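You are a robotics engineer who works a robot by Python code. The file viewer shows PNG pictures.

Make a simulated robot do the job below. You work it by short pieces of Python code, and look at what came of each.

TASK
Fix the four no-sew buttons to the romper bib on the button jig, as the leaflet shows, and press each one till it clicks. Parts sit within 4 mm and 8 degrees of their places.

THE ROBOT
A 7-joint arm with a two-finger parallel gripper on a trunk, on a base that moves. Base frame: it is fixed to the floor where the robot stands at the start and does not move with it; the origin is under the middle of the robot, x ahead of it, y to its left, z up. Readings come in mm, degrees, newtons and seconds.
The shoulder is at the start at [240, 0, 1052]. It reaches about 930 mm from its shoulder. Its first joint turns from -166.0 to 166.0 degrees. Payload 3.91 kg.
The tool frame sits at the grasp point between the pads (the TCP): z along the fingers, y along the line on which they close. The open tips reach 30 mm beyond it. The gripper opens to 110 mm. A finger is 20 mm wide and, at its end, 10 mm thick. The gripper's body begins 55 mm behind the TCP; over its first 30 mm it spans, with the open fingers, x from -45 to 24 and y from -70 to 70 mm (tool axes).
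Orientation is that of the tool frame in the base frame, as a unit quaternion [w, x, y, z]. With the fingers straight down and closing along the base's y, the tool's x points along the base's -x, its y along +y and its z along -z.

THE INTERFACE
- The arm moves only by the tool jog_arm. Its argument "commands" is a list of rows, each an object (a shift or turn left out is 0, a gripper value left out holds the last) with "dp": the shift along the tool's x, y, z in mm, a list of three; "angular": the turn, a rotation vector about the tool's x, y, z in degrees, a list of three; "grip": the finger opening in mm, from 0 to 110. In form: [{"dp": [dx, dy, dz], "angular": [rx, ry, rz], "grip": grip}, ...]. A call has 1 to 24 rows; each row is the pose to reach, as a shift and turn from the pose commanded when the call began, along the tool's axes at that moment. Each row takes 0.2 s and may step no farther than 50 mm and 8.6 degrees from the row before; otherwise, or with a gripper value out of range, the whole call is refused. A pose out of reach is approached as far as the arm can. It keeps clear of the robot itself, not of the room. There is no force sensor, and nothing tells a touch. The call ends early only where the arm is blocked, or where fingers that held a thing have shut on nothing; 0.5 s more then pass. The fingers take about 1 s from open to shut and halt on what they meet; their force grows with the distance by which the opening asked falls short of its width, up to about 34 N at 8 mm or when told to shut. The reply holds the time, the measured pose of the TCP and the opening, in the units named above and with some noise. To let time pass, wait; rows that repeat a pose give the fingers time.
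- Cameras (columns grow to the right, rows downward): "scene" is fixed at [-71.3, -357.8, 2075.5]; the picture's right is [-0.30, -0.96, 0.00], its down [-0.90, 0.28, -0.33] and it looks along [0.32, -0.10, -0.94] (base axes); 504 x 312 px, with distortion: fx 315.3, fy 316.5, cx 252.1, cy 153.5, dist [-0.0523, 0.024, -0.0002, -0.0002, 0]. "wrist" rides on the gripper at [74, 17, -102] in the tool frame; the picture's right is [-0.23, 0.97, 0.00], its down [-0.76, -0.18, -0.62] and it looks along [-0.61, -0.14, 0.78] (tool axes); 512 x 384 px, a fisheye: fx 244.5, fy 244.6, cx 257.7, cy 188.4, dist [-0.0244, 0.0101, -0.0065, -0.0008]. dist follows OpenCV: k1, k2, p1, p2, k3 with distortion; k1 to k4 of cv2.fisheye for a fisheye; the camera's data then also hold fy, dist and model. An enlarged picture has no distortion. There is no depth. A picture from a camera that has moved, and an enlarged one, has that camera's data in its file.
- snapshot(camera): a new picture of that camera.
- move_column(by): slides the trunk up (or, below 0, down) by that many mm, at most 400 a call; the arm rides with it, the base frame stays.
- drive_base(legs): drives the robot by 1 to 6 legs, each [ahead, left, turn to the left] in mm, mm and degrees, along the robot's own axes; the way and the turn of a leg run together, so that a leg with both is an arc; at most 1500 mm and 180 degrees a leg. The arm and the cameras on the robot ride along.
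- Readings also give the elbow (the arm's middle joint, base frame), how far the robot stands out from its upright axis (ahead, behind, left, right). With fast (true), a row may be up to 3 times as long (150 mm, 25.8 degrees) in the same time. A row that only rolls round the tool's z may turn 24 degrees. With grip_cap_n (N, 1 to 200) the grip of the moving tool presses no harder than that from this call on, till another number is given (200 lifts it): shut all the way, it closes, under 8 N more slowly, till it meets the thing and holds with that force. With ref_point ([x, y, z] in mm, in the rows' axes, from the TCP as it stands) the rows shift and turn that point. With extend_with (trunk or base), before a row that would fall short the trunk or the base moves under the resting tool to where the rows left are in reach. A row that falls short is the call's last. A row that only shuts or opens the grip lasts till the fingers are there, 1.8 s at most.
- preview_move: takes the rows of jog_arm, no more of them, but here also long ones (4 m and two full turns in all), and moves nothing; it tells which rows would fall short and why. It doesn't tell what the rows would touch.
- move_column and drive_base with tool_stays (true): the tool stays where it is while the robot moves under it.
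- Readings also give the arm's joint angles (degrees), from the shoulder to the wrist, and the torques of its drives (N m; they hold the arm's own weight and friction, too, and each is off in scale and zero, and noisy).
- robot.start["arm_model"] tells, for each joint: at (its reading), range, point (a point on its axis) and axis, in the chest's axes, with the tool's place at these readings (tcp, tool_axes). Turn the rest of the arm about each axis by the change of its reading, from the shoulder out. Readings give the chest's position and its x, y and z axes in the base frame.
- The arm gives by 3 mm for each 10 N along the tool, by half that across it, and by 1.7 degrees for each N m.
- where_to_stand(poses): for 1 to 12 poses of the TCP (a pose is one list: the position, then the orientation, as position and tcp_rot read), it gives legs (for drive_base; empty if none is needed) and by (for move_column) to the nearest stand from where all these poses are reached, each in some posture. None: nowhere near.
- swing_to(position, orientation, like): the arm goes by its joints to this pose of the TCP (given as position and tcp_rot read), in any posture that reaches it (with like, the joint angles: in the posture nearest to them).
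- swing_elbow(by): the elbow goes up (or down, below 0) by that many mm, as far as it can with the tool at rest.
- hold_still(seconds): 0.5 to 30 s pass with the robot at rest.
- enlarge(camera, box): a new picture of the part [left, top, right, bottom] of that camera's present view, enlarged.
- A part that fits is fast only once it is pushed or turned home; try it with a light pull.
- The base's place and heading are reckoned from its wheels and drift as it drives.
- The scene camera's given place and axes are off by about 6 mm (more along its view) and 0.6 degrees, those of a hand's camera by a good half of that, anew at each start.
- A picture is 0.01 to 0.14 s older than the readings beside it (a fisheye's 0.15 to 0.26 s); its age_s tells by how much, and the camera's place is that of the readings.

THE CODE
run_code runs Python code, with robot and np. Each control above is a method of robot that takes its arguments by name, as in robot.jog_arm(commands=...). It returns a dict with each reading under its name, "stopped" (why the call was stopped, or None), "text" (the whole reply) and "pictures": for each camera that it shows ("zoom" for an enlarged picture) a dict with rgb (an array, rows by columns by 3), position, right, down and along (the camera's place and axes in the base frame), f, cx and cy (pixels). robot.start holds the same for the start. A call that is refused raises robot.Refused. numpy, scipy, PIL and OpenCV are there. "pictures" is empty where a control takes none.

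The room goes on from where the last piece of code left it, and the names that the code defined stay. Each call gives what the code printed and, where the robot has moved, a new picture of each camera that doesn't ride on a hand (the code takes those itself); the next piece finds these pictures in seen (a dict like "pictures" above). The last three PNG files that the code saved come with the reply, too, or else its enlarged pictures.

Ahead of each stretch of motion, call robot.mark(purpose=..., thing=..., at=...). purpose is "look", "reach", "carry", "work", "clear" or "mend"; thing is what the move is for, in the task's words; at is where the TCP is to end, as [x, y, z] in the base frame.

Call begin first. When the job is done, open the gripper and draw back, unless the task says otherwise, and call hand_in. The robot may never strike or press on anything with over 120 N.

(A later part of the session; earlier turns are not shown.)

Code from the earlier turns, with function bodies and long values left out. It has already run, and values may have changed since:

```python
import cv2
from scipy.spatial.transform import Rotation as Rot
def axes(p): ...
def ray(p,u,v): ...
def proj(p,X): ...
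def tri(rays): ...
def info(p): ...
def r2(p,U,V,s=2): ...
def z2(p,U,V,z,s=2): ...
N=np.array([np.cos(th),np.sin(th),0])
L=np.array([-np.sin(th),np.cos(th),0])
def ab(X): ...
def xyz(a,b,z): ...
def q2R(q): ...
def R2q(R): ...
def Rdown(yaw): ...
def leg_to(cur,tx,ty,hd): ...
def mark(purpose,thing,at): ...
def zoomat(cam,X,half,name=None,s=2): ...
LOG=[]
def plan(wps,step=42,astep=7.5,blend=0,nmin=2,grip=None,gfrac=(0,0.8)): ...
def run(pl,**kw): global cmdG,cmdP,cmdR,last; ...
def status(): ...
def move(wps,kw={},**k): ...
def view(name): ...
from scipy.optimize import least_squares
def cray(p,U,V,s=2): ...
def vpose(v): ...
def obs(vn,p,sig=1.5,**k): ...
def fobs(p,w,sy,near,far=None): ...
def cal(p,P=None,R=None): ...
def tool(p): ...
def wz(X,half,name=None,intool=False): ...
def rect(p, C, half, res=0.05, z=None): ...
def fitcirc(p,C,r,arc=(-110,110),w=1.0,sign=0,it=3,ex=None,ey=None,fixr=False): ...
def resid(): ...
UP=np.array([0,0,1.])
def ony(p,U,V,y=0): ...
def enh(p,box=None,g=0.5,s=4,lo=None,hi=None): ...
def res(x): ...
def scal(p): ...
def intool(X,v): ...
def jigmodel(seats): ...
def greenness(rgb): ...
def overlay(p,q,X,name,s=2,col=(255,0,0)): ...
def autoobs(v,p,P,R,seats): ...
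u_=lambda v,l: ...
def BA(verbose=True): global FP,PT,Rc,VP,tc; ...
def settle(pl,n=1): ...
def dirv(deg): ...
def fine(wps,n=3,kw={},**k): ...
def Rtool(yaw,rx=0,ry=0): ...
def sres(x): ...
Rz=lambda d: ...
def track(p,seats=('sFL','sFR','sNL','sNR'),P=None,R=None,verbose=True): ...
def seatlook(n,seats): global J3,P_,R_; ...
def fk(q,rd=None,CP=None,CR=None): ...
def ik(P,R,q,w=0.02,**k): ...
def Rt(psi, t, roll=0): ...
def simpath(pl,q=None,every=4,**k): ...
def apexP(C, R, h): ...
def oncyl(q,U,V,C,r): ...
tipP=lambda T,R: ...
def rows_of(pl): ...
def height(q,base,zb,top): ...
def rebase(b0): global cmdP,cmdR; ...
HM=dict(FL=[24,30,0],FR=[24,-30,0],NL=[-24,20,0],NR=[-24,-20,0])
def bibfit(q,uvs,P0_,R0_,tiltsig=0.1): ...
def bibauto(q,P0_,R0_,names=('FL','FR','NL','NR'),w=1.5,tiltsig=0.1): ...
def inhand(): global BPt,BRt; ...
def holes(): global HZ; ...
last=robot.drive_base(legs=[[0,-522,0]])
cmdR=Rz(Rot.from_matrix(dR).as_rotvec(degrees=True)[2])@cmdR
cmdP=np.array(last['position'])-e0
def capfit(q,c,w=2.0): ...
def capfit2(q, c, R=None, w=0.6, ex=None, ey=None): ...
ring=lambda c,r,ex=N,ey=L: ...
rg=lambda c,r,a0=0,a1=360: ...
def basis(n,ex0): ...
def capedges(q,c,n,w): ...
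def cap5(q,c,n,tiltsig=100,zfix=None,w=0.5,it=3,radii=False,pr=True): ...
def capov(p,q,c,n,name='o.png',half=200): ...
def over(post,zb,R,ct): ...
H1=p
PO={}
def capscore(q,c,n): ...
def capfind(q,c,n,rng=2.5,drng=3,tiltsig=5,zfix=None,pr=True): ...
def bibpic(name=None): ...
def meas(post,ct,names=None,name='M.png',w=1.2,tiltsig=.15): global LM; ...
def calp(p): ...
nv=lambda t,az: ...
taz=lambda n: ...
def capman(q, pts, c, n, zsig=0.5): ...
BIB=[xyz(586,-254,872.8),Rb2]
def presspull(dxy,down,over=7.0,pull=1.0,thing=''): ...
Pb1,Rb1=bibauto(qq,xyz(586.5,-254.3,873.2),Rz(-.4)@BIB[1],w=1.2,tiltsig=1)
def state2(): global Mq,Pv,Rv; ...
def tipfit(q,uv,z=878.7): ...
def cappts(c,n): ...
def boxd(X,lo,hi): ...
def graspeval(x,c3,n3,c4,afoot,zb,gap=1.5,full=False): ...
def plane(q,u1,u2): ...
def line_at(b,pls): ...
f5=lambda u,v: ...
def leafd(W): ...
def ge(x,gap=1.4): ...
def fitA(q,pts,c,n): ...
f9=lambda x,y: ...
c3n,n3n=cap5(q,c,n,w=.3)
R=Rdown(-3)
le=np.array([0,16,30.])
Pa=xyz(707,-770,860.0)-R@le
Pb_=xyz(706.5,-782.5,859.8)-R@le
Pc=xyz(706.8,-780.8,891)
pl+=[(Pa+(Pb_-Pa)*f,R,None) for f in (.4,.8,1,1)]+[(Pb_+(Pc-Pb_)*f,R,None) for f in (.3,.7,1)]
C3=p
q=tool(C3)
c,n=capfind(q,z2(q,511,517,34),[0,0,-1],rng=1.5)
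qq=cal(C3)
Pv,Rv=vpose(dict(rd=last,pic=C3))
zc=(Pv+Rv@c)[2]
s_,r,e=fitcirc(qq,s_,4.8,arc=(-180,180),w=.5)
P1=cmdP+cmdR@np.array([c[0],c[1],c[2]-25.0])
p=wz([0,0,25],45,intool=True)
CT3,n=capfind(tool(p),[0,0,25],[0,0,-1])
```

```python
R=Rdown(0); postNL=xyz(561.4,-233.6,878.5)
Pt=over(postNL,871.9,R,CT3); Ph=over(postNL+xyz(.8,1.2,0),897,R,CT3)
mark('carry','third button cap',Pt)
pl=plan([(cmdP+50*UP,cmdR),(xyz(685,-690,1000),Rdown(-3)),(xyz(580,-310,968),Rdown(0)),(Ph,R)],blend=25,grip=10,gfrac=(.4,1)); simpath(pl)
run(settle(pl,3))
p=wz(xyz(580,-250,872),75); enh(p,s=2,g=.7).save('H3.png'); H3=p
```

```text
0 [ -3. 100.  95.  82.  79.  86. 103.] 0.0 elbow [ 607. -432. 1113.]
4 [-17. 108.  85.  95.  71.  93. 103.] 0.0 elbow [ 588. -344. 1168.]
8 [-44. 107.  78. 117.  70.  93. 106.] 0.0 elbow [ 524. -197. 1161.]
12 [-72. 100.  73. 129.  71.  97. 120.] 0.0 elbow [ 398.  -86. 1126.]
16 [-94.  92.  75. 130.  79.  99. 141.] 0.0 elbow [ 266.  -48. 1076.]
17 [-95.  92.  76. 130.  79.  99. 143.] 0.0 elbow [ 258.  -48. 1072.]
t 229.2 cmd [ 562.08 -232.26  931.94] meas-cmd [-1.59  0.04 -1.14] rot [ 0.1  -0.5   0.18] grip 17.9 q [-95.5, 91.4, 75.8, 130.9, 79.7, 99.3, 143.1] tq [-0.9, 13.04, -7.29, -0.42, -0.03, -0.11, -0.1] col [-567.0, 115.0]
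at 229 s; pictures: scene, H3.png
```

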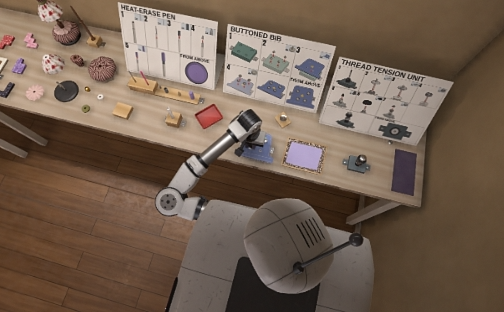

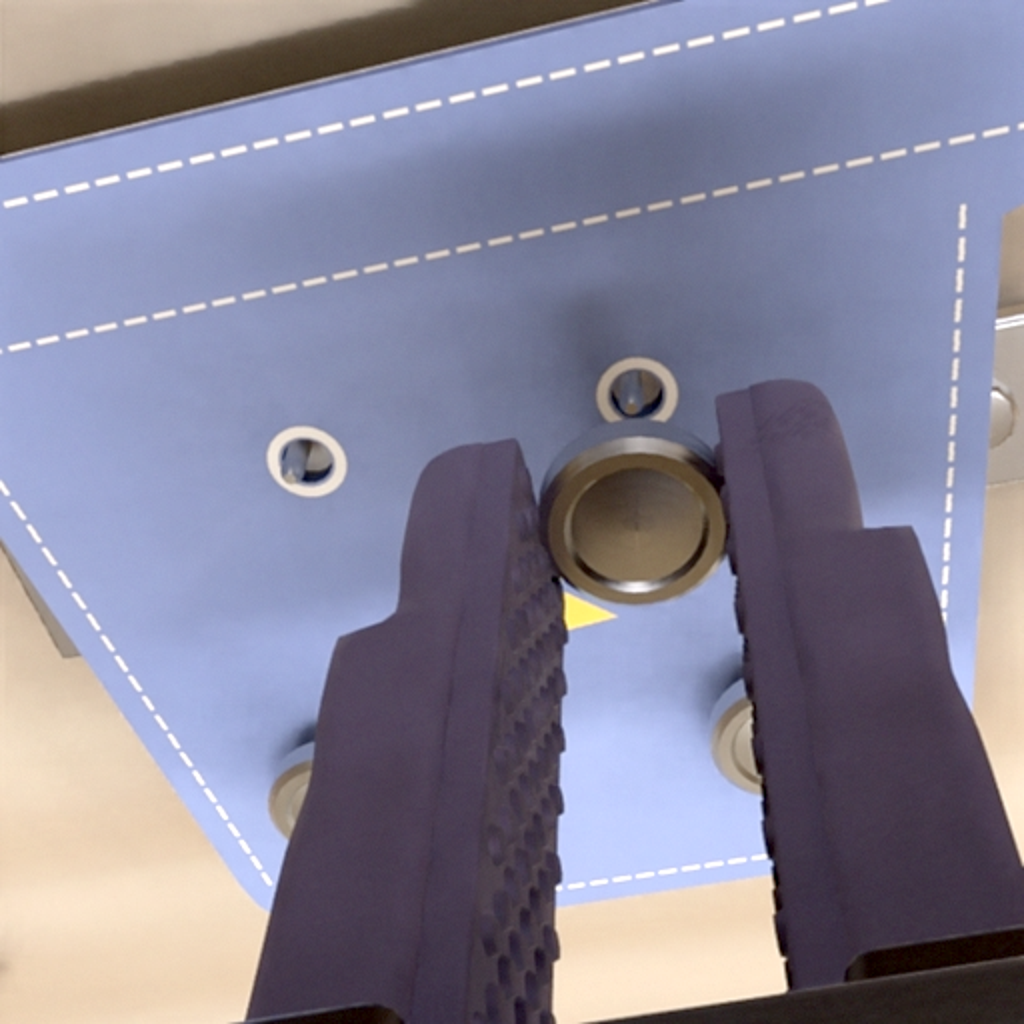

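```python
from scipy import ndimage as ndi
from scipy.spatial import cKDTree
def dashes(p):
    a=p['rgb'].astype(np.float32); r=a[...,0]
    bg=np.stack([cv2.medianBlur(p['rgb'][...,k],21) for k in range(3)],-1).astype(np.float32)
    blue=(bg[...,2]>1.2*bg[...,0])&(bg[...,1]>1.02*bg[...,0]); blue=ndi.binary_erosion(blue,iterations=3)
    ex=(r-bg[...,0])/(bg[...,0]+5); lab,n=ndi.label(ex>.25); out=[]
    for i,sl in enumerate(ndi.find_objects(lab)):
        m=lab[sl]==i+1
        if 5<=m.sum()<=200 and blue[sl][m].all() and min(sl[0].start,sl[1].start)>1 and sl[0].stop<r.shape[0]-1 and sl[1].stop<r.shape[1]-1:
            w=ex[sl]*m; yy,xx=np.mgrid[sl]; out.append([(w*xx).sum()/w.sum(),(w*yy).sum()/w.sum()])
    return np.array(out)
def tobib(q,uv,P,R):
    o=np.array(q['position']); d=np.array([ray(q,*t)[1] for t in uv]); X=o+d*(((P-o)@R[:,2])/(d@R[:,2]))[:,None]; return (X-P)@R
q=cal(H3); Pv,Rv=vpose(dict(rd=last,pic=H3))
Pb,Rb=bibfit(q,dict(NL=(637.5,393),NR=(307.5,461.5)),*BIB,0.15); Pb,Rb=bibauto(q,Pb,Rb,('NL','NR'),w=.6,tiltsig=.15)
D1=tobib(calp(H1),dashes(H1),Pb1,Rb1); D3=tobib(q,dashes(H3),Pb,Rb)
dd,ii=cKDTree(D1).query(D3); print(len(D1),len(D3),np.median(dd[dd<2]),(dd<2).sum())
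DM=D1
def bibtrack(q,P,R,tiltsig=5,pr=True):
    uv=dashes(q); T=cKDTree(DM[:,:2]); B=tobib(q,uv,P,R)[:,:2]; g=np.arange(-3,3.1,.4)
    _,da,db=min((np.minimum(T.query(B-[a,b])[0],1).sum(),a,b) for a in g for b in g); P=P+R@[da,db,0]; R0_=R; x=np.zeros(6); P_=P
    for thr in (1.5,1.0,.5,.35):
        dd,ii=T.query(tobib(q,uv,P,R)[:,:2]); m=dd<thr
        f=lambda x:np.r_[(proj(q,P_+x[:3]+DM[ii[m]]@(Rot.from_rotvec(x[3:],degrees=True).as_matrix()@R0_).T)-uv[m]).ravel()/.3,x[3:5]/tiltsig]
        s=least_squares(f,x,loss='soft_l1'); x=s.x; P=P_+x[:3]; R=Rot.from_rotvec(x[3:],degrees=True).as_matrix()@R0_
    if pr: print('bib',ab(P),'yaw',round(np.degrees(np.arctan2(R[:,0]@L,R[:,0]@N)),2),'pitch,roll',np.degrees(np.arcsin(R[2,:2])),'n',m.sum(),len(uv),'rms px',(np.std(s.fun)*.3).round(2))
    return P,R
Pb,Rb=bibtrack(q,Pb,Rb)
D3=tobib(q,dashes(H3),Pb,Rb); DM=np.vstack([D1,D3[cKDTree(D1).query(D3)[0]>2]])
for k in ('NL','NR'):
    E=Pb+Rb@np.array(HM[k],float); p=wz(E+3*UP,20); enh(p,s=2,g=.7).save(k+'.png'); globals()['Z'+k]=cal(p,Pv,Rv)
p2=wz([0,0,25],45,intool=True); ct,nn=capfind(tool(p2),CT3,[0,0,-1],rng=1.5); BIB=[Pb,Rb]
```

```text
bib [ 586.41 -252.41  872.57] yaw -0.49 pitch,roll [ 0.19 -0.01] res 0.0
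bib [ 586.56 -252.7   872.5 ] yaw -0.83 pitch,roll [ 0.19 -0.01] res 0.0
64 98 0.05216129310181562 51
bib [ 586.53 -252.67  872.5 ] yaw -0.76 pitch,roll [0.01 0.1 ] n 51 98 rms px 0.07
cap [-0.16 -0.14 24.95] n [-0.01  0.01 -1.  ] tilt [-0.7 -0.9] pts 342 med 0.021
at 229 s; pictures: NL.png, NR.png
```

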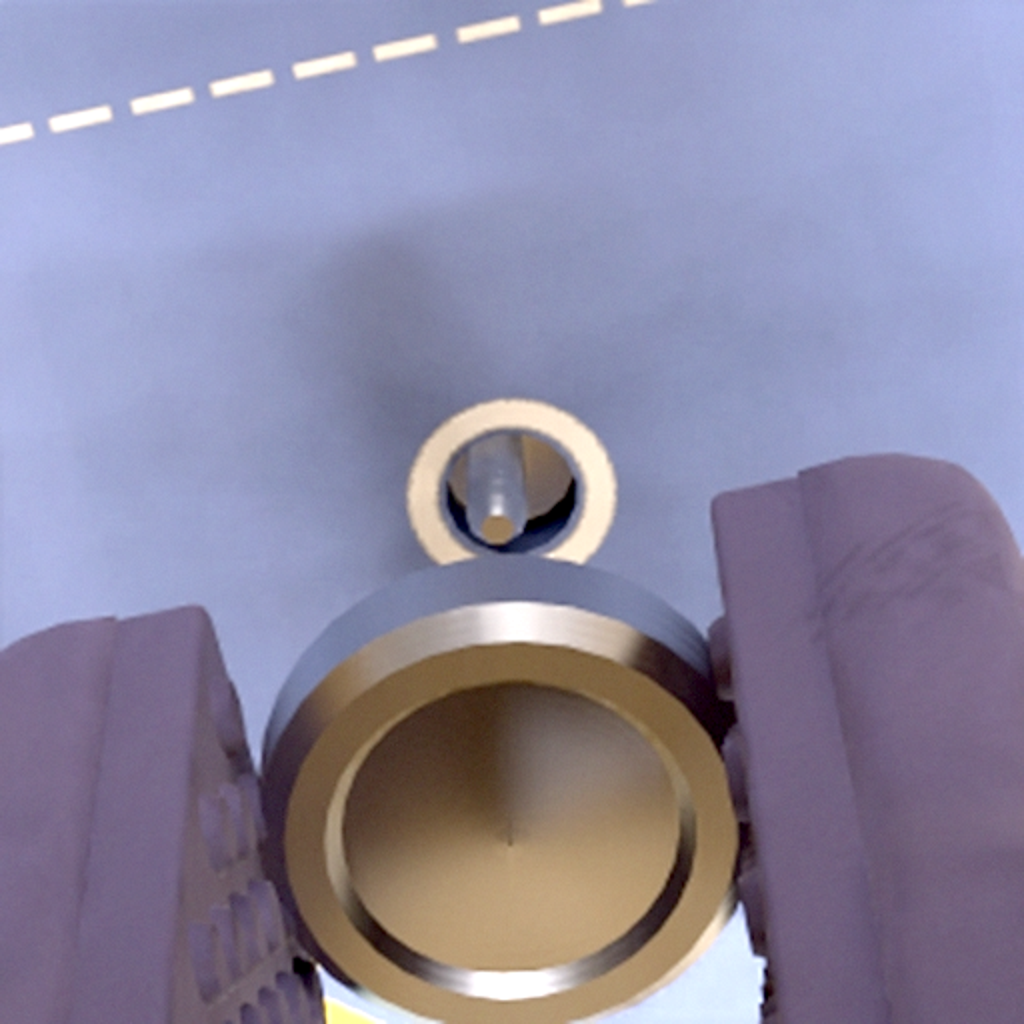

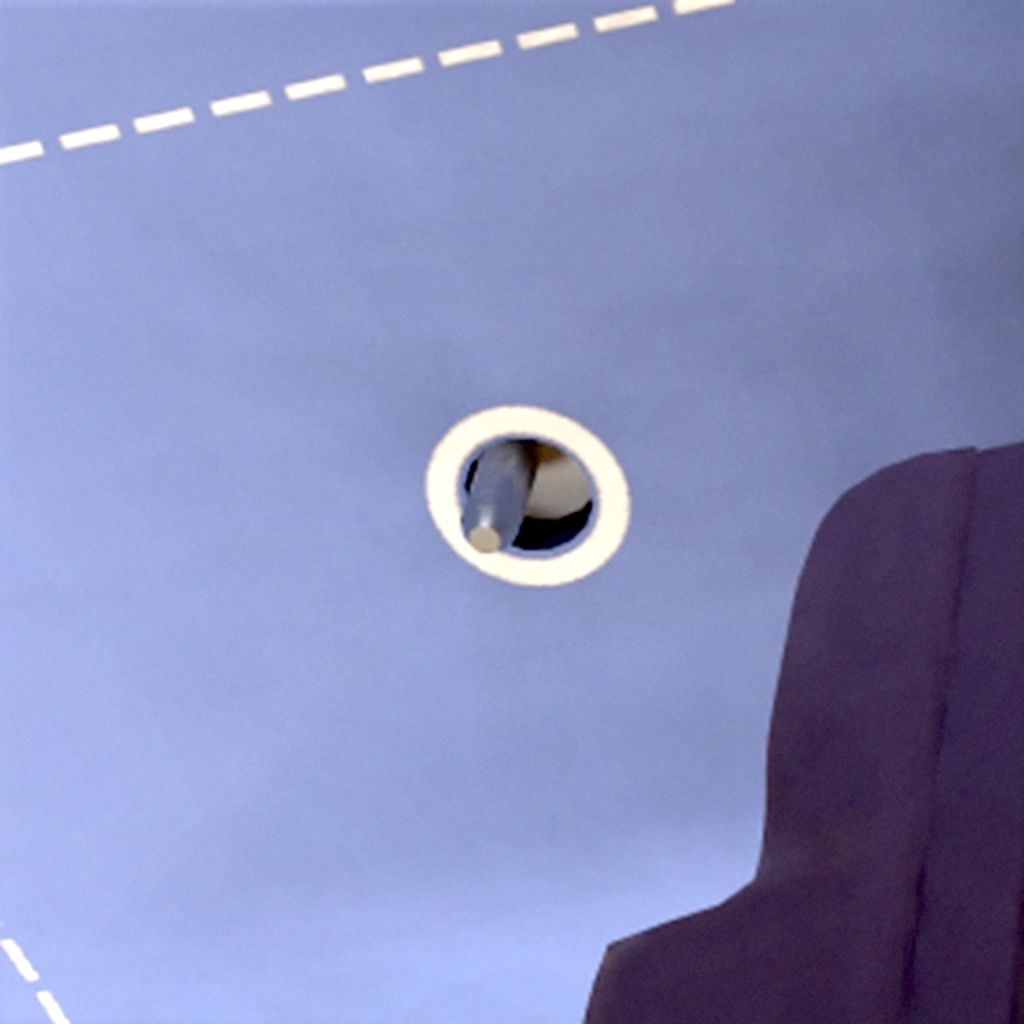

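```python
for k,uv in (('NL',(497.5,528)),('NR',(484.5,538.5))):
    E=Pb+Rb@np.array(HM[k],float); T=z2(globals()['Z'+k],*uv,E[2]+5.2); PO[k]=Rb.T@(T-E); print(k,PO[k])
def meas3(post,ct,name='M.png'):
    global LM
    Pb,Rb=BIB
    p=wz(Pb+Rb@np.array([-15,0,0.]),85); enh(p,s=2,g=.7).save(name); Pv,Rv=vpose(dict(rd=last,pic=p)); q=cal(p,Pv,Rv)
    Pb,Rb=bibtrack(q,Pb,Rb); LM=(p,q,Pv,Rv,Pb,Rb)
    p2=wz([0,0,25],45,intool=True); ct,nn=capfind(tool(p2),ct,[0,0,-1],rng=1.5)
    E=Pb+Rb@np.array(HM[post],float); T=E+Rb@PO[post]; S=Pv+Rv@(ct-10*nn)
    print('tip',ab(T),'shank',ab(S),'diff',ab(T-S),'cap top rel eyelet',Rb.T@(Pv+Rv@ct-E),'cap tilt',taz(Rv@nn)); return T-S,ct
T=Pb+Rb@(np.array(HM['NL'],float)+PO['NL']); S=Pv+Rv@(ct-10*nn); print(ab(T-S),taz(Rv@nn))
fine([(cmdP+(T-S)+3.0*UP,cmdR)],step=12,n=2)
d,ct=meas3('NL',ct)
```

```text
NL [-1.17 -0.44  5.2 ]
NR [-0.95 -0.84  5.2 ]
[  1.21  -0.08 -17.95] (0.9, 66.8)
t 230.3 cmd [ 563.29 -232.34  916.99] meas-cmd [-1.49 -0.49 -0.89] rot [ 0.1  -0.5   0.18] grip 17.9 q [-95.6, 90.4, 77.8, 131.2, 81.8, 98.3, 143.2] tq [-1.5, 12.01, -7.23, -0.25, 0.02, -0.12, -0.03] col [-567.0, 115.0]
bib [ 586.49 -253.39  872.42] yaw -0.84 pitch,roll [0.05 0.04] n 97 111 rms px 0.06
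cap [-0.14 -0.14 24.92] n [-0.02  0.01 -1.  ] tilt [-0.7 -0.9] pts 344 med 0.021
tip [ 561.61 -233.47  877.62] shank [ 562.   -232.99  881.31] diff [-0.39 -0.48 -3.69] cap top rel eyelet [-0.71  0.2  18.89] cap tilt (1.0, 66.9)
at 230 s; pictures: scene, M.png
```

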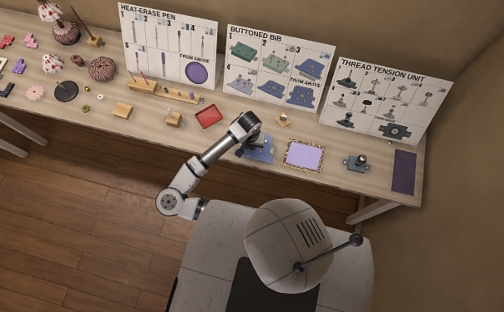

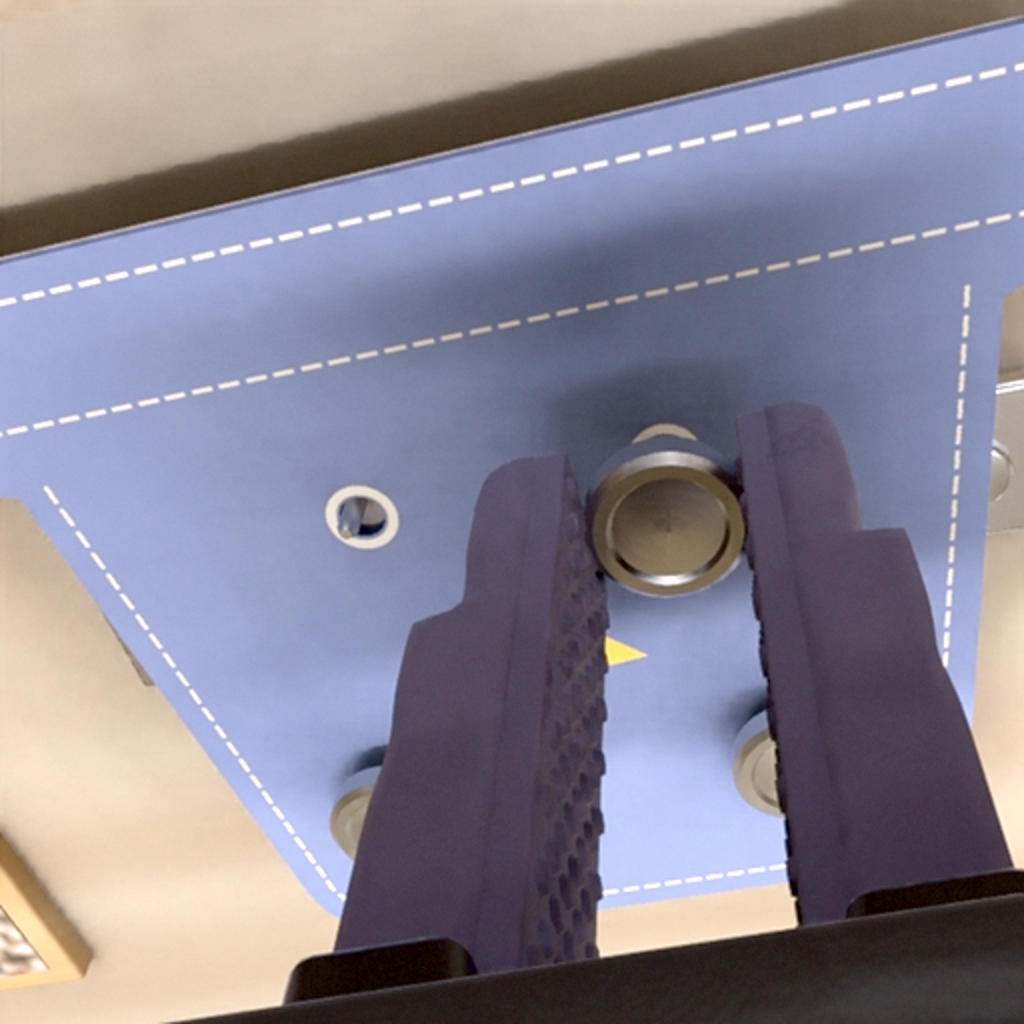

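```python
Ps=presspull(xyz(-.1,-.4,0),10.4,over=7.5,pull=-0.2,thing='third button cap')
d,ct=meas3('NL',ct)
```

```text
t 232.8 cmd [ 563.19 -232.74  906.39] meas-cmd [-1.95 -0.32 -0.39] rot [ 0.29 -0.67  0.18] grip 17.9 q [-95.8, 89.7, 79.4, 131.6, 83.3, 97.5, 143.2] tq [-1.57, 12.59, -7.34, 0.38, 0.08, 0.18, -0.05] col [-567.0, 115.0]
bib [ 586.53 -252.79  874.48] yaw -0.97 pitch,roll [-0.07  0.09] n 93 102 rms px 0.07
cap [-0.1  -0.18 23.04] n [-0.01 -0.   -1.  ] tilt [-0.9 -0. ] pts 325 med 0.018
tip [ 561.7  -232.82  879.74] shank [ 562.08 -233.29  873.28] diff [-0.37  0.47  6.47] cap top rel eyelet [-0.75 -0.88  8.73] cap tilt (0.3, 29.2)
at 233 s; pictures: scene, M.png
```

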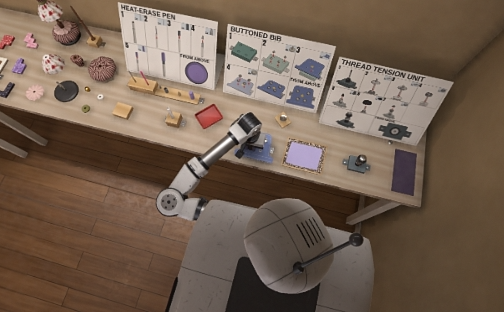

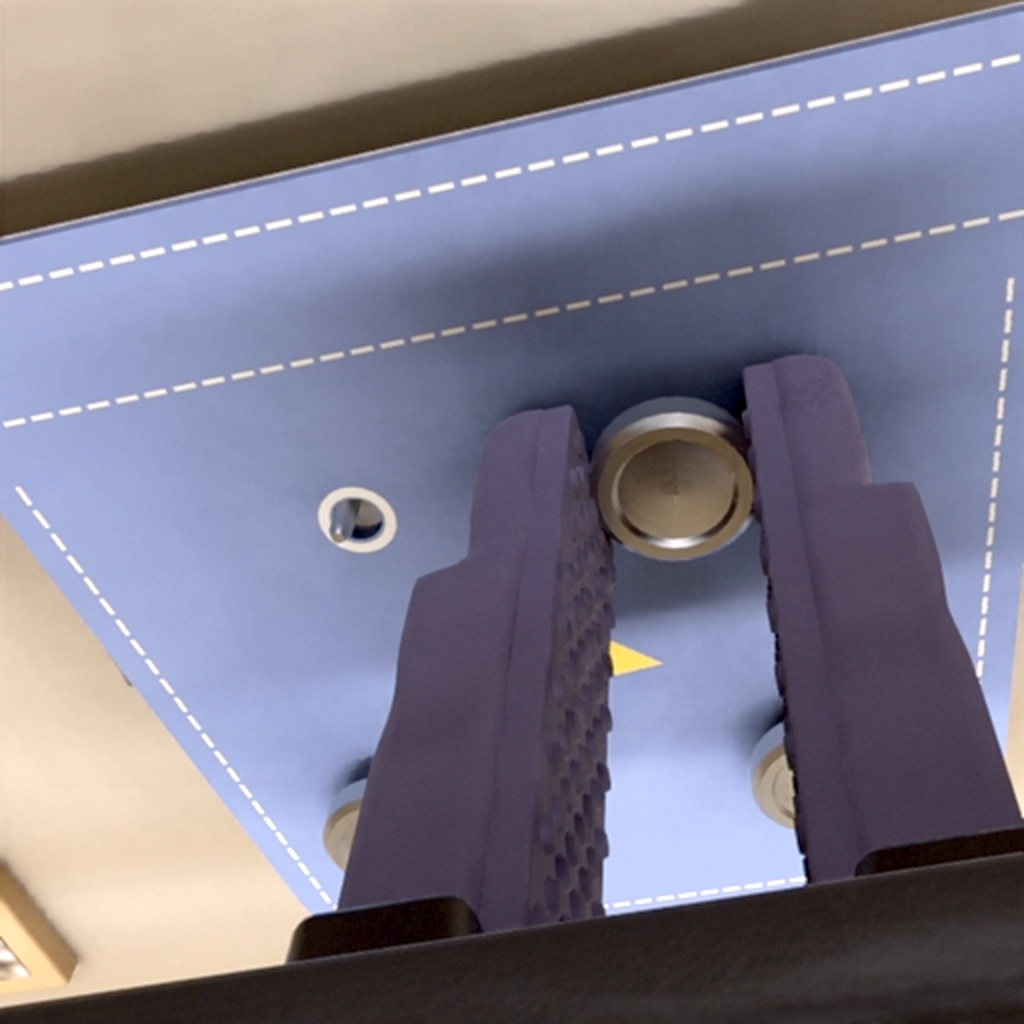

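```python
p,q,Pv,Rv,Pb2,Rb2=LM
E=Pb2+Rb2@np.array(HM['NR'],float); p=wz(E+3*UP,20); enh(p,s=2,g=.7).save('NR.png'); Z2=cal(p,Pv,Rv)
print(proj(Z2,E)*2, proj(Z2,E+Rb2@PO['NR'])*2, proj(Z2,E+Rb2@PO['NR']-2*UP)*2)
p=wz(xyz(590,-185,855),50); enh(p,s=2,g=.7).save('a.png'); Z3=cal(p,Pv,Rv)
print(last['text'])
```

```text
[[539.66 481.68]] [[488.61 538.28]] [[497.7  510.18]]
clock: 232.8
position: [358.9, -490.4, 906.0]
tcp_rot: [0.005, 0.271, 0.963, -0.004]
grip_width: 17.9
joint angles: [-95.8, 89.7, 79.4, 131.6, 83.3, 97.5, 143.2]
joint torques: [-1.57, 12.59, -7.34, 0.38, 0.08, 0.18, -0.05]
elbow: [192.7, -173.7, 1056.0]
joints allow a turn about the tool's z of: [30.0, -280.0]
trunk travel left (down, up): [-567.0, 115.0]
robot x, y, heading: [-204.6, -353.5, -32.2]
stands out: [597.0, 340.0, 428.0, 340.0]
chest position: [-81.8, -427.2, 1050.8]
chest axes: [[0.8488, -0.5287, -0.0001], [0.5287, 0.8488, 0.0], [0.0, -0.0001, 1.0]]
at 233 s; pictures: NR.png, a.png
```

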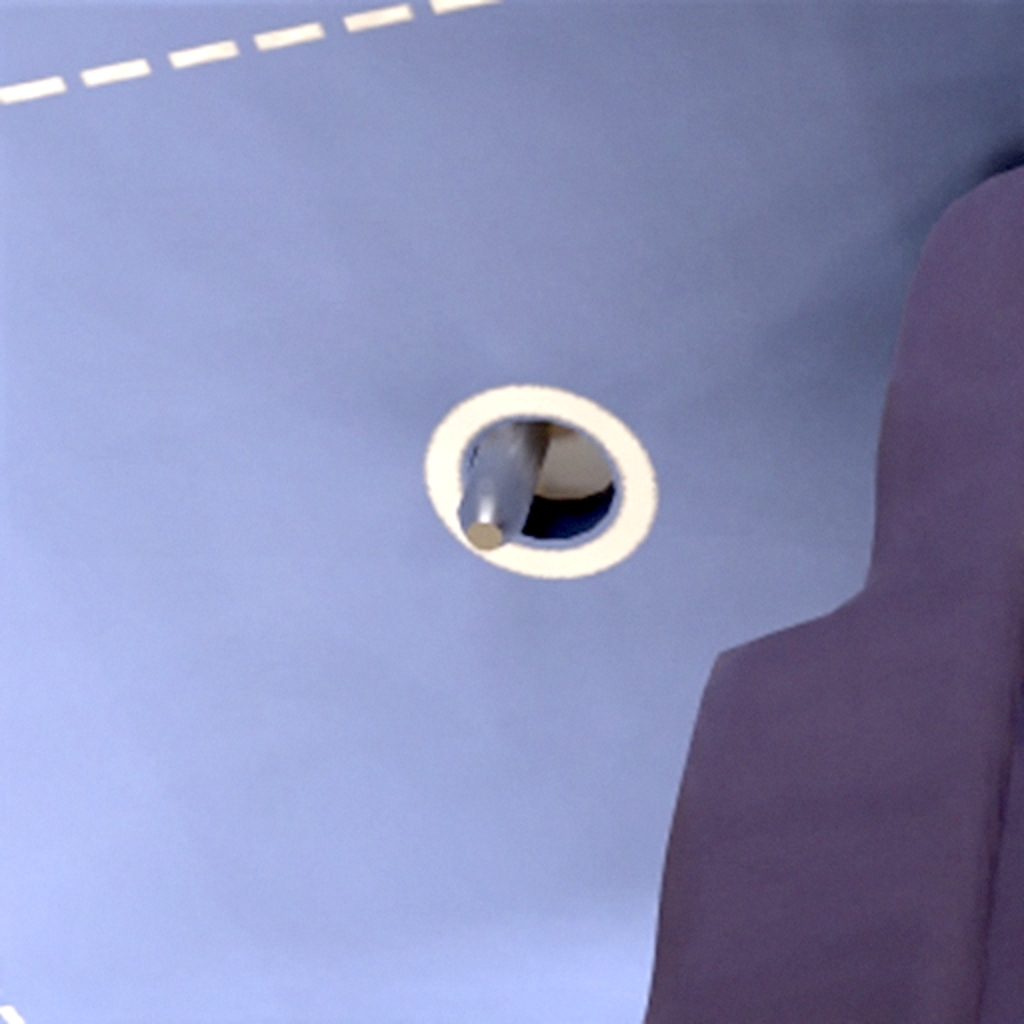

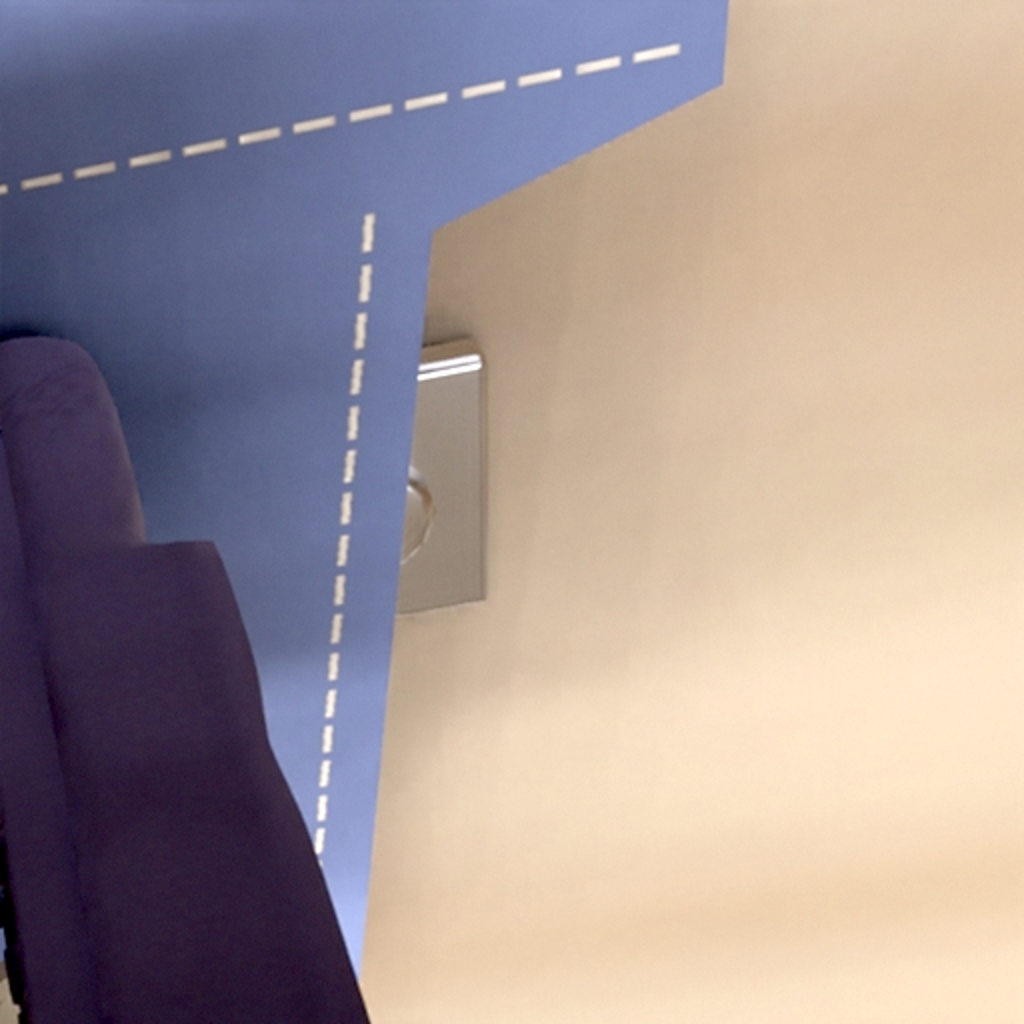

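```python
h2=lambda U,V:((U+.5)/2-.5,(V+.5)/2-.5)
Pb,Rb=BIB; q3=calp(H3); Pb_,Rb_=bibtrack(q3,Pb,Rb)
pr=wz(xyz(597,-322,852),25); enh(pr,s=2,g=.7).save('a.png'); Z4=cal(pr,Pv,Rv)
a=tobib(q3,[h2(1017.5,412),h2(65,657),h2(1000,484)],Pb_-20*UP,Rb_); print(a,a[0,1]-a[1,1])
b=np.vstack([tobib(Z3,[h2(436.5,512)],Pb2-20*UP,Rb2),tobib(q,[h2(129,684)],Pb2-20*UP,Rb2),tobib(Z3,[h2(420,610)],Pb2-20*UP,Rb2)]); print(b,b[0,1]-b[1,1])
enh(H3,box=[470,140,512,260],s=8,g=.7).save('b.png'); enh(H3,box=[0,290,70,350],s=12,g=.7).save('c.png')
for P_,R_,rd in LOG[-3:]: print(ab(fk(np.array(rd['joint angles']),rd)[0])-ab(P_),ab(rd['position'])-ab(P_),rd['chest position'])
```

```text
bib [ 586.13 -252.83  872.31] yaw -0.77 pitch,roll [-0.01  0.1 ] n 98 98 rms px 0.05
[[ -1.04  66.39  -0.  ]
 [  9.01 -72.45  -0.  ]
 [  9.29  63.64   0.  ]] 138.83818146309306
[[ -0.96  66.46  -0.  ]
 [  8.74 -72.9    0.  ]
 [  8.71  64.91  -0.  ]] 139.36300933726596
[-2.06 -1.57 -1.26] [-1.59  0.04 -1.14] [-81.8, -427.1, 1050.9]
[-1.56 -0.99 -0.4 ] [-1.49 -0.49 -0.89] [-81.8, -427.1, 1050.9]
[-1.58 -0.99 -1.04] [-1.95 -0.32 -0.39] [-81.8, -427.2, 1050.8]
at 233 s; pictures: a.png, b.png, c.png
```

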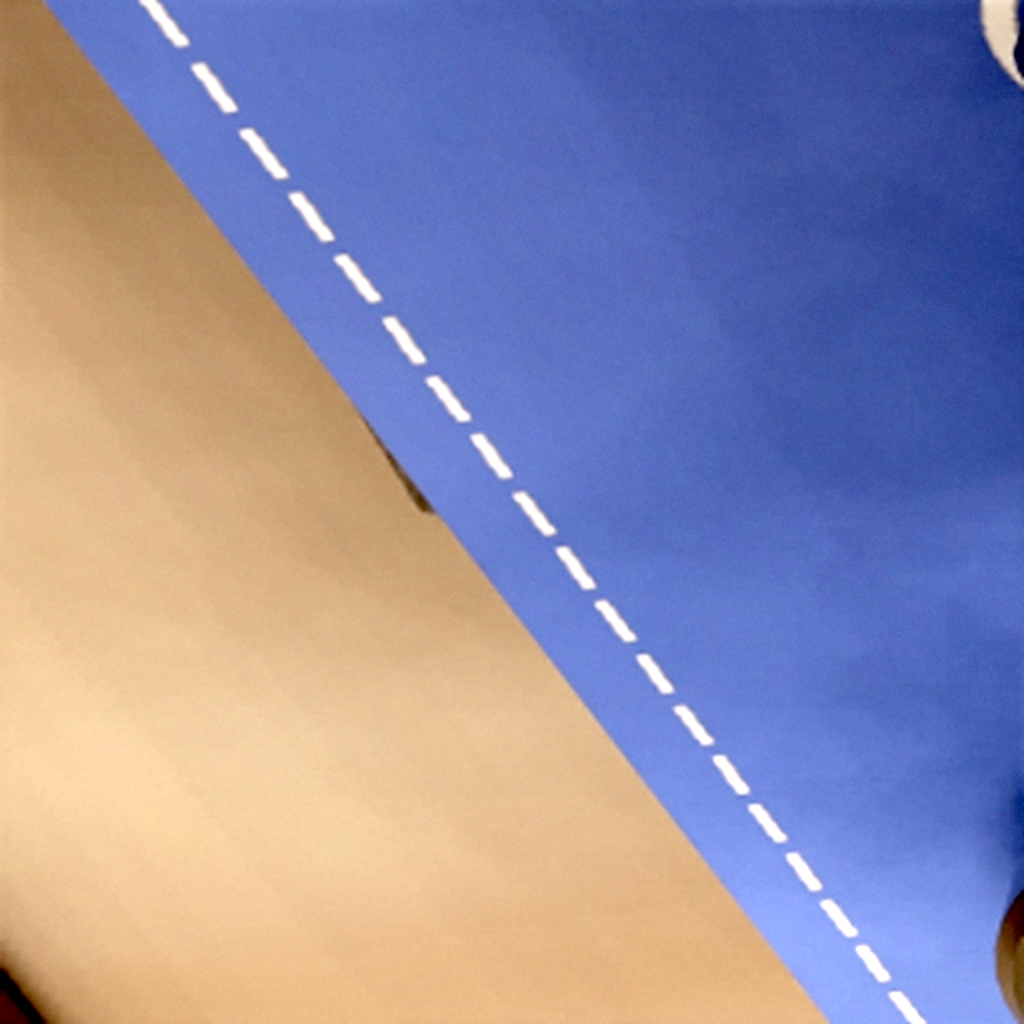

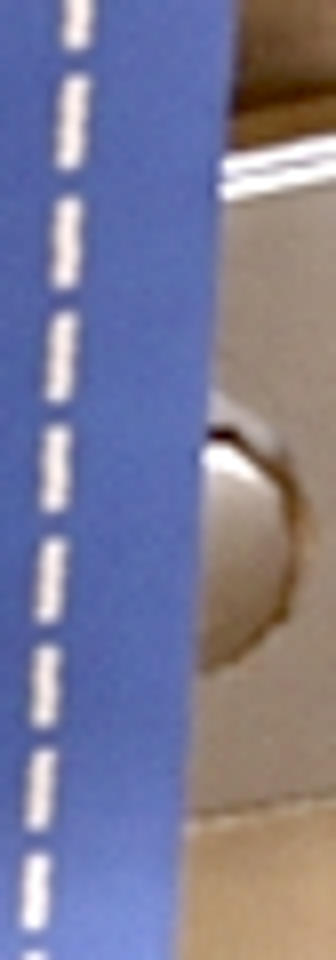

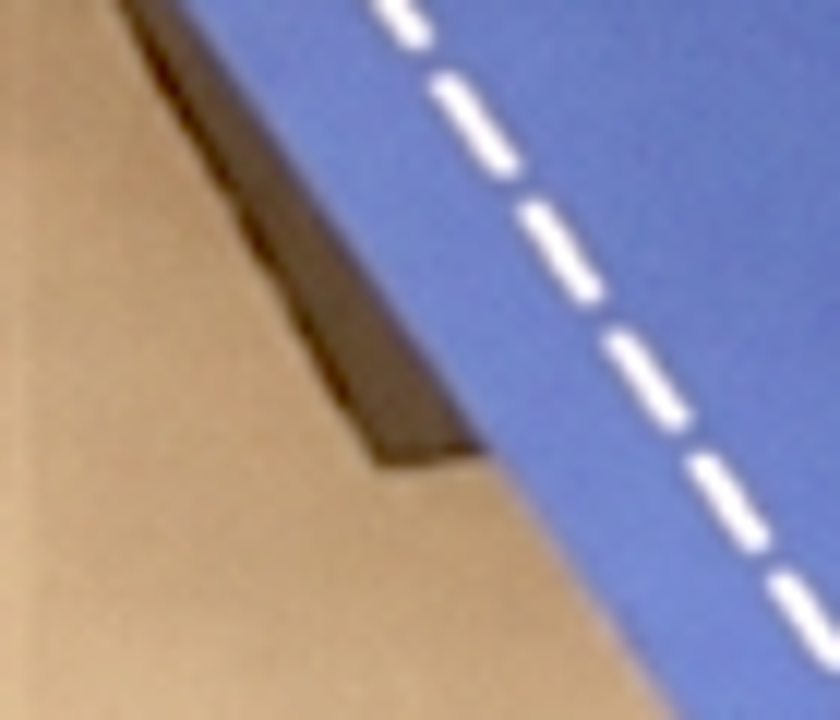

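```python
b0=np.vstack([tobib(Z3,[h2(436.5,512)],Pb2-20*UP,Rb2),tobib(Z4,[h2(423,512)],Pb2-20*UP,Rb2),tobib(Z3,[h2(485,598)],Pb2-20*UP,Rb2)]); print(b0)
run(settle([(cmdP+1.2*UP,cmdR,None)],2))
d,ct=meas3('NL',ct)
p,q,Pv,Rv,Pb2,Rb2=LM
E=Pb2+Rb2@np.array(HM['NR'],float); p=wz(E+3*UP,20); enh(p,s=2,g=.7).save('NR.png'); Z2=cal(p,Pv,Rv)
print(proj(Z2,E)*2, proj(Z2,E+Rb2@PO['NR'])*2, proj(Z2,E+Rb2@PO['NR']-2*UP)*2)
p=wz(xyz(590,-185,855),50); enh(p,s=2,g=.7).save('a.png'); Z3=cal(p,Pv,Rv); print(proj(Z3,Pb2-20*UP+b0[[0,2]]@Rb2.T)*2,proj(Z3,Pb2-22*UP+b0[[0,2]]@Rb2.T)*2)
```

```text
[[ -0.96  66.46  -0.  ]
 [  9.08 -73.06  -0.  ]
 [  8.63  70.4    0.  ]]
t 233.5 cmd [ 563.19 -232.74  907.59] meas-cmd [-0.12 -0.84 -1.09] rot [ 0.1  -0.5   0.18] grip 17.9 q [-95.7, 89.8, 79.3, 131.5, 83.2, 97.6, 143.2] tq [-0.83, 13.23, -6.75, -0.1, 0.0, 0.06, -0.04] col [-567.0, 115.0]
bib [ 587.33 -253.41  874.07] yaw -0.92 pitch,roll [-1.41  0.1 ] n 94 104 rms px 0.08
cap [-0.11 -0.18 23.04] n [-0.01 -0.   -1.  ] tilt [-0.9 -0.1] pts 327 med 0.019
tip [ 562.62 -233.47  879.92] shank [ 562.82 -233.94  873.43] diff [-0.19  0.47  6.49] cap top rel eyelet [-0.99 -0.89  8.72] cap tilt (0.4, 11.6)
[[539.87 483.63]] [[489.94 542.81]] [[498.96 514.77]]
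[[422.88 519.8 ]
 [470.45 603.89]] [[417.12 507.67]
 [464.46 591.42]]
at 234 s; pictures: scene, M.png, NR.png, a.png
```

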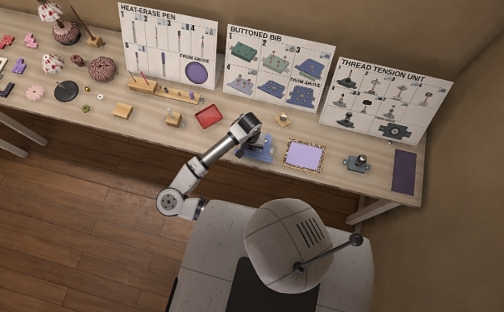

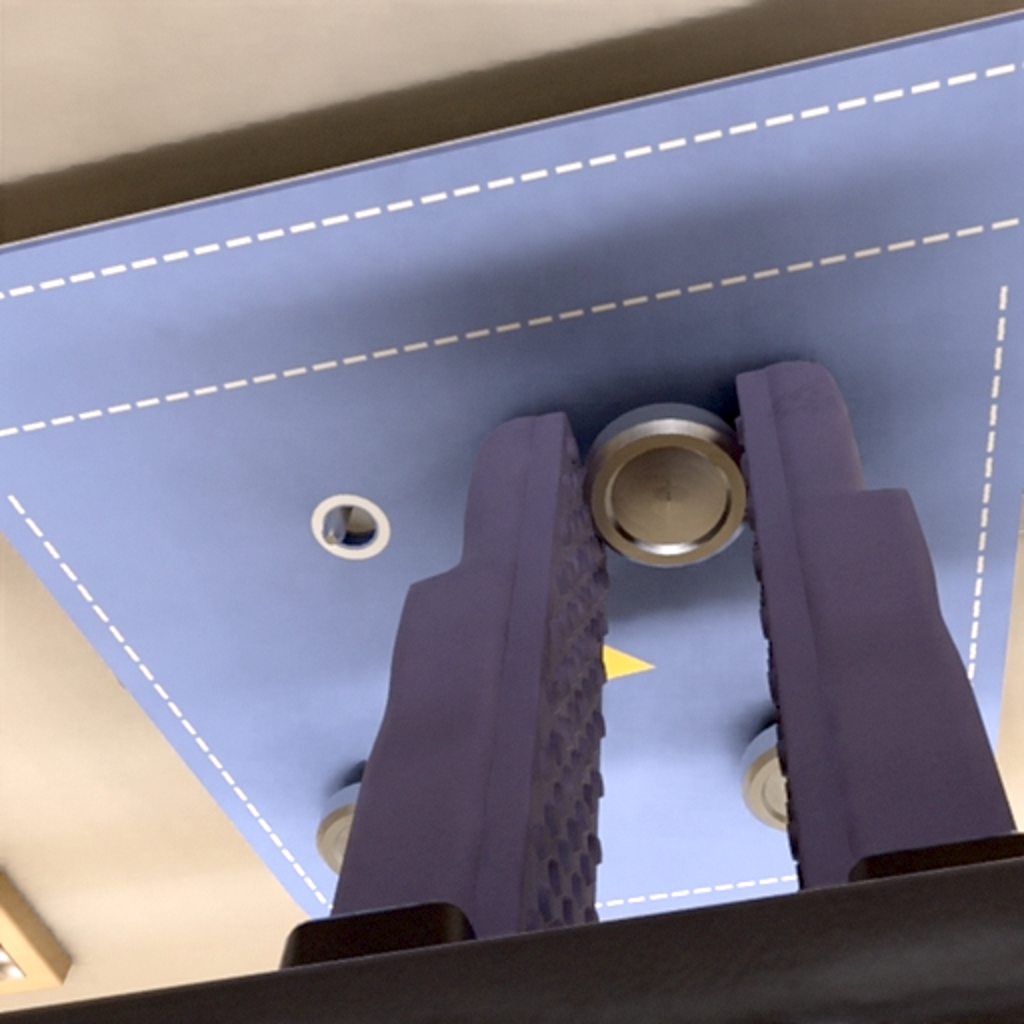

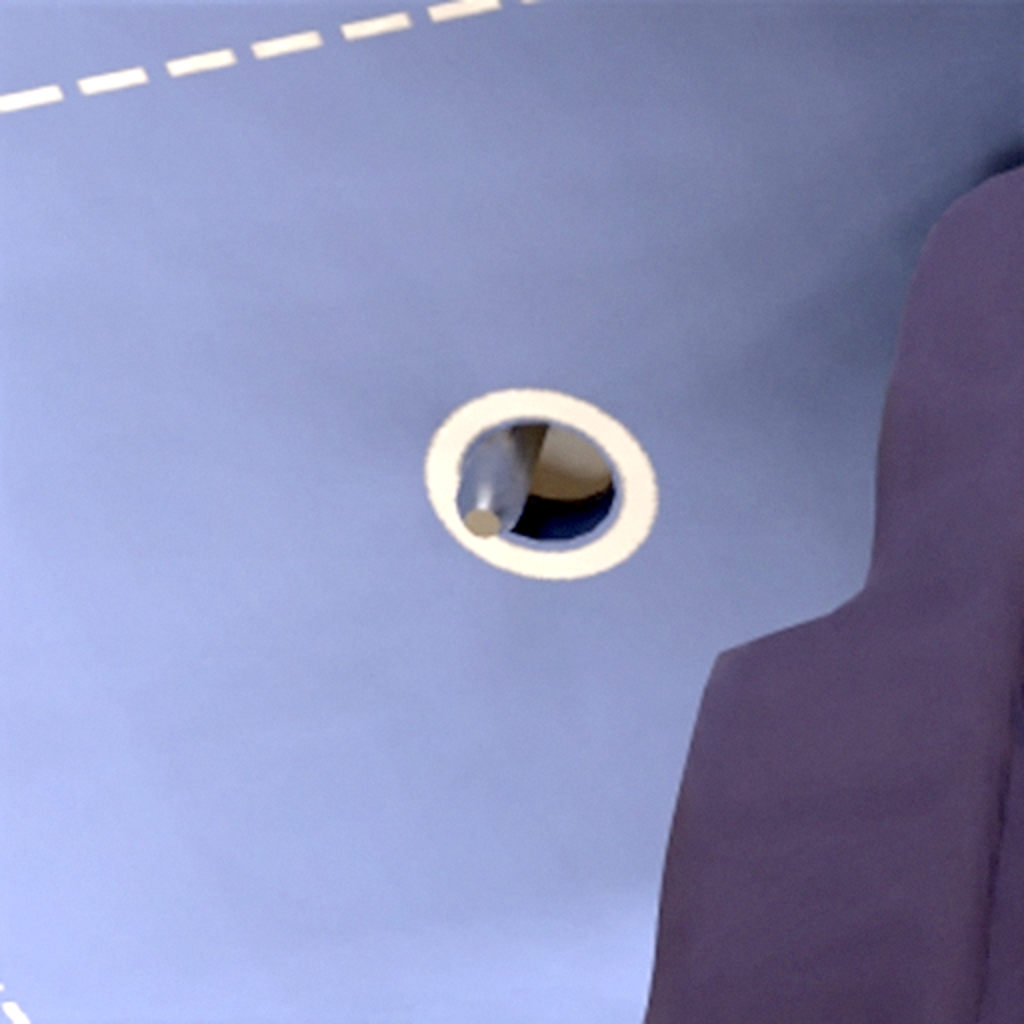

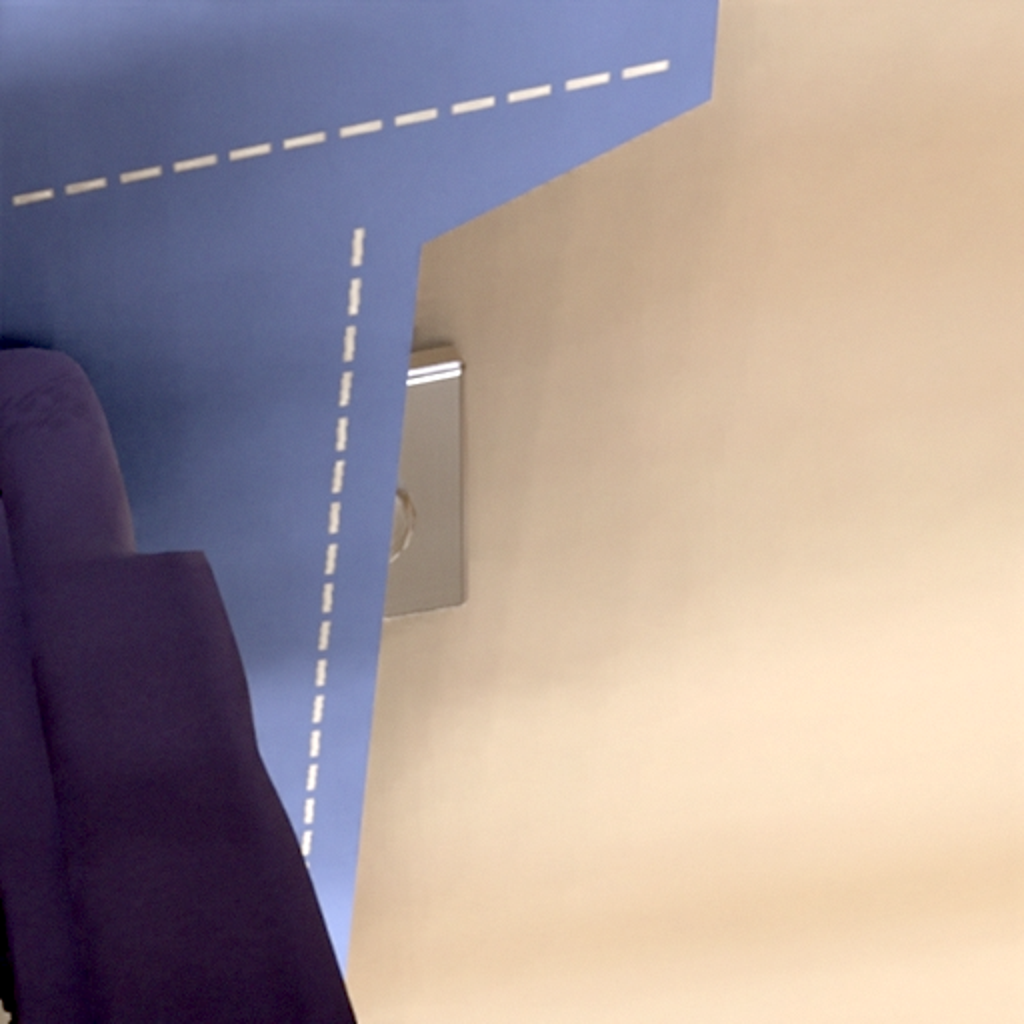

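```python
run(settle([(cmdP-2.1*UP,cmdR,None)],1))
d,ct=meas3('NL',ct)
```

```text
t 234.1 cmd [ 563.19 -232.74  905.49] meas-cmd [-1.26 -1.07 -0.79] rot [ 0.1  -0.5   0.18] grip 17.9 q [-95.7, 89.7, 79.5, 131.6, 83.4, 97.5, 143.2] tq [-1.23, 11.58, -7.68, 0.29, 0.13, -0.09, 0.0] col [-567.0, 115.0]
bib [ 586.49 -253.73  872.61] yaw -0.92 pitch,roll [-1.74  0.08] n 97 105 rms px 0.07
cap [-0.1  -0.18 23.03] n [-0.01 -0.   -1.  ] tilt [-0.9 -0.1] pts 326 med 0.018
tip [ 561.81 -233.79  878.59] shank [ 561.95 -234.25  872.13] diff [-0.13  0.46  6.46] cap top rel eyelet [-1.07 -0.89  8.75] cap tilt (0.4, 10.5)
at 234 s; pictures: scene, M.png
```

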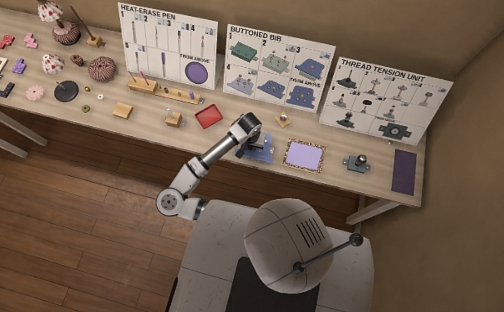

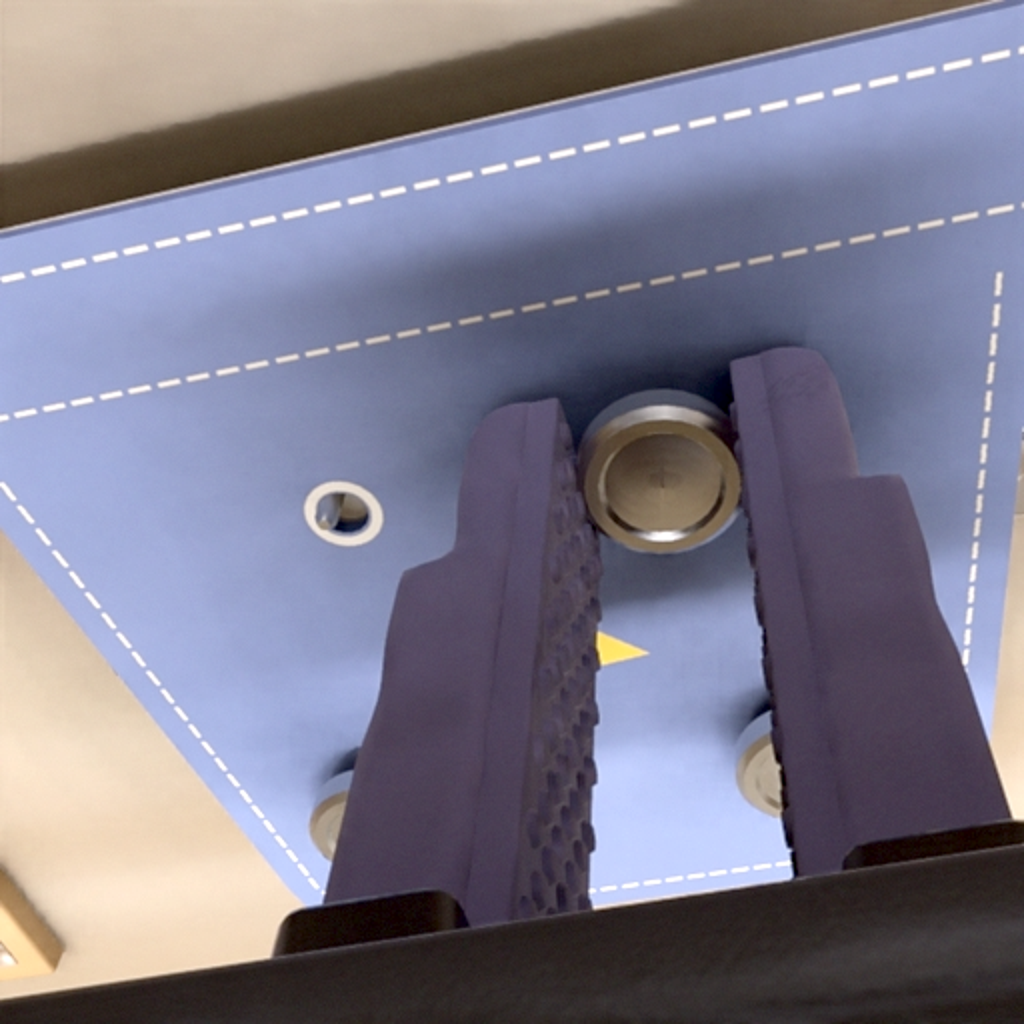

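```python
print(LM[0].get('age_s'))
mark('clear','third button cap',cmdP+40*UP)
run(settle([(cmdP,cmdR,27.)],1))
d,ct=meas3('NL',ct)
```

```text
0.219
t 235.0 cmd [ 563.19 -232.74  905.49] meas-cmd [-1.35 -1.12 -0.69] rot [ 0.18 -0.64  0.18] grip 26.5 q [-95.7, 89.7, 79.5, 131.6, 83.4, 97.5, 143.2] tq [-0.87, 13.18, -7.12, 0.25, 0.07, -0.06, -0.04] col [-567.0, 115.0]
bib [ 586.41 -253.84  873.32] yaw -0.95 pitch,roll [0.07 0.04] n 86 96 rms px 0.06
cap [-0.24 -0.41 23.24] n [-0.01 -0.   -1.  ] tilt [-0.6  0. ] pts 335 med 0.018
tip [ 561.57 -233.87  878.5 ] shank [ 562.08 -234.51  871.98] diff [-0.52  0.64  6.52] cap top rel eyelet [-0.64 -1.06  8.68] cap tilt (0.0, 91.1)
at 235 s; pictures: scene, M.png
```

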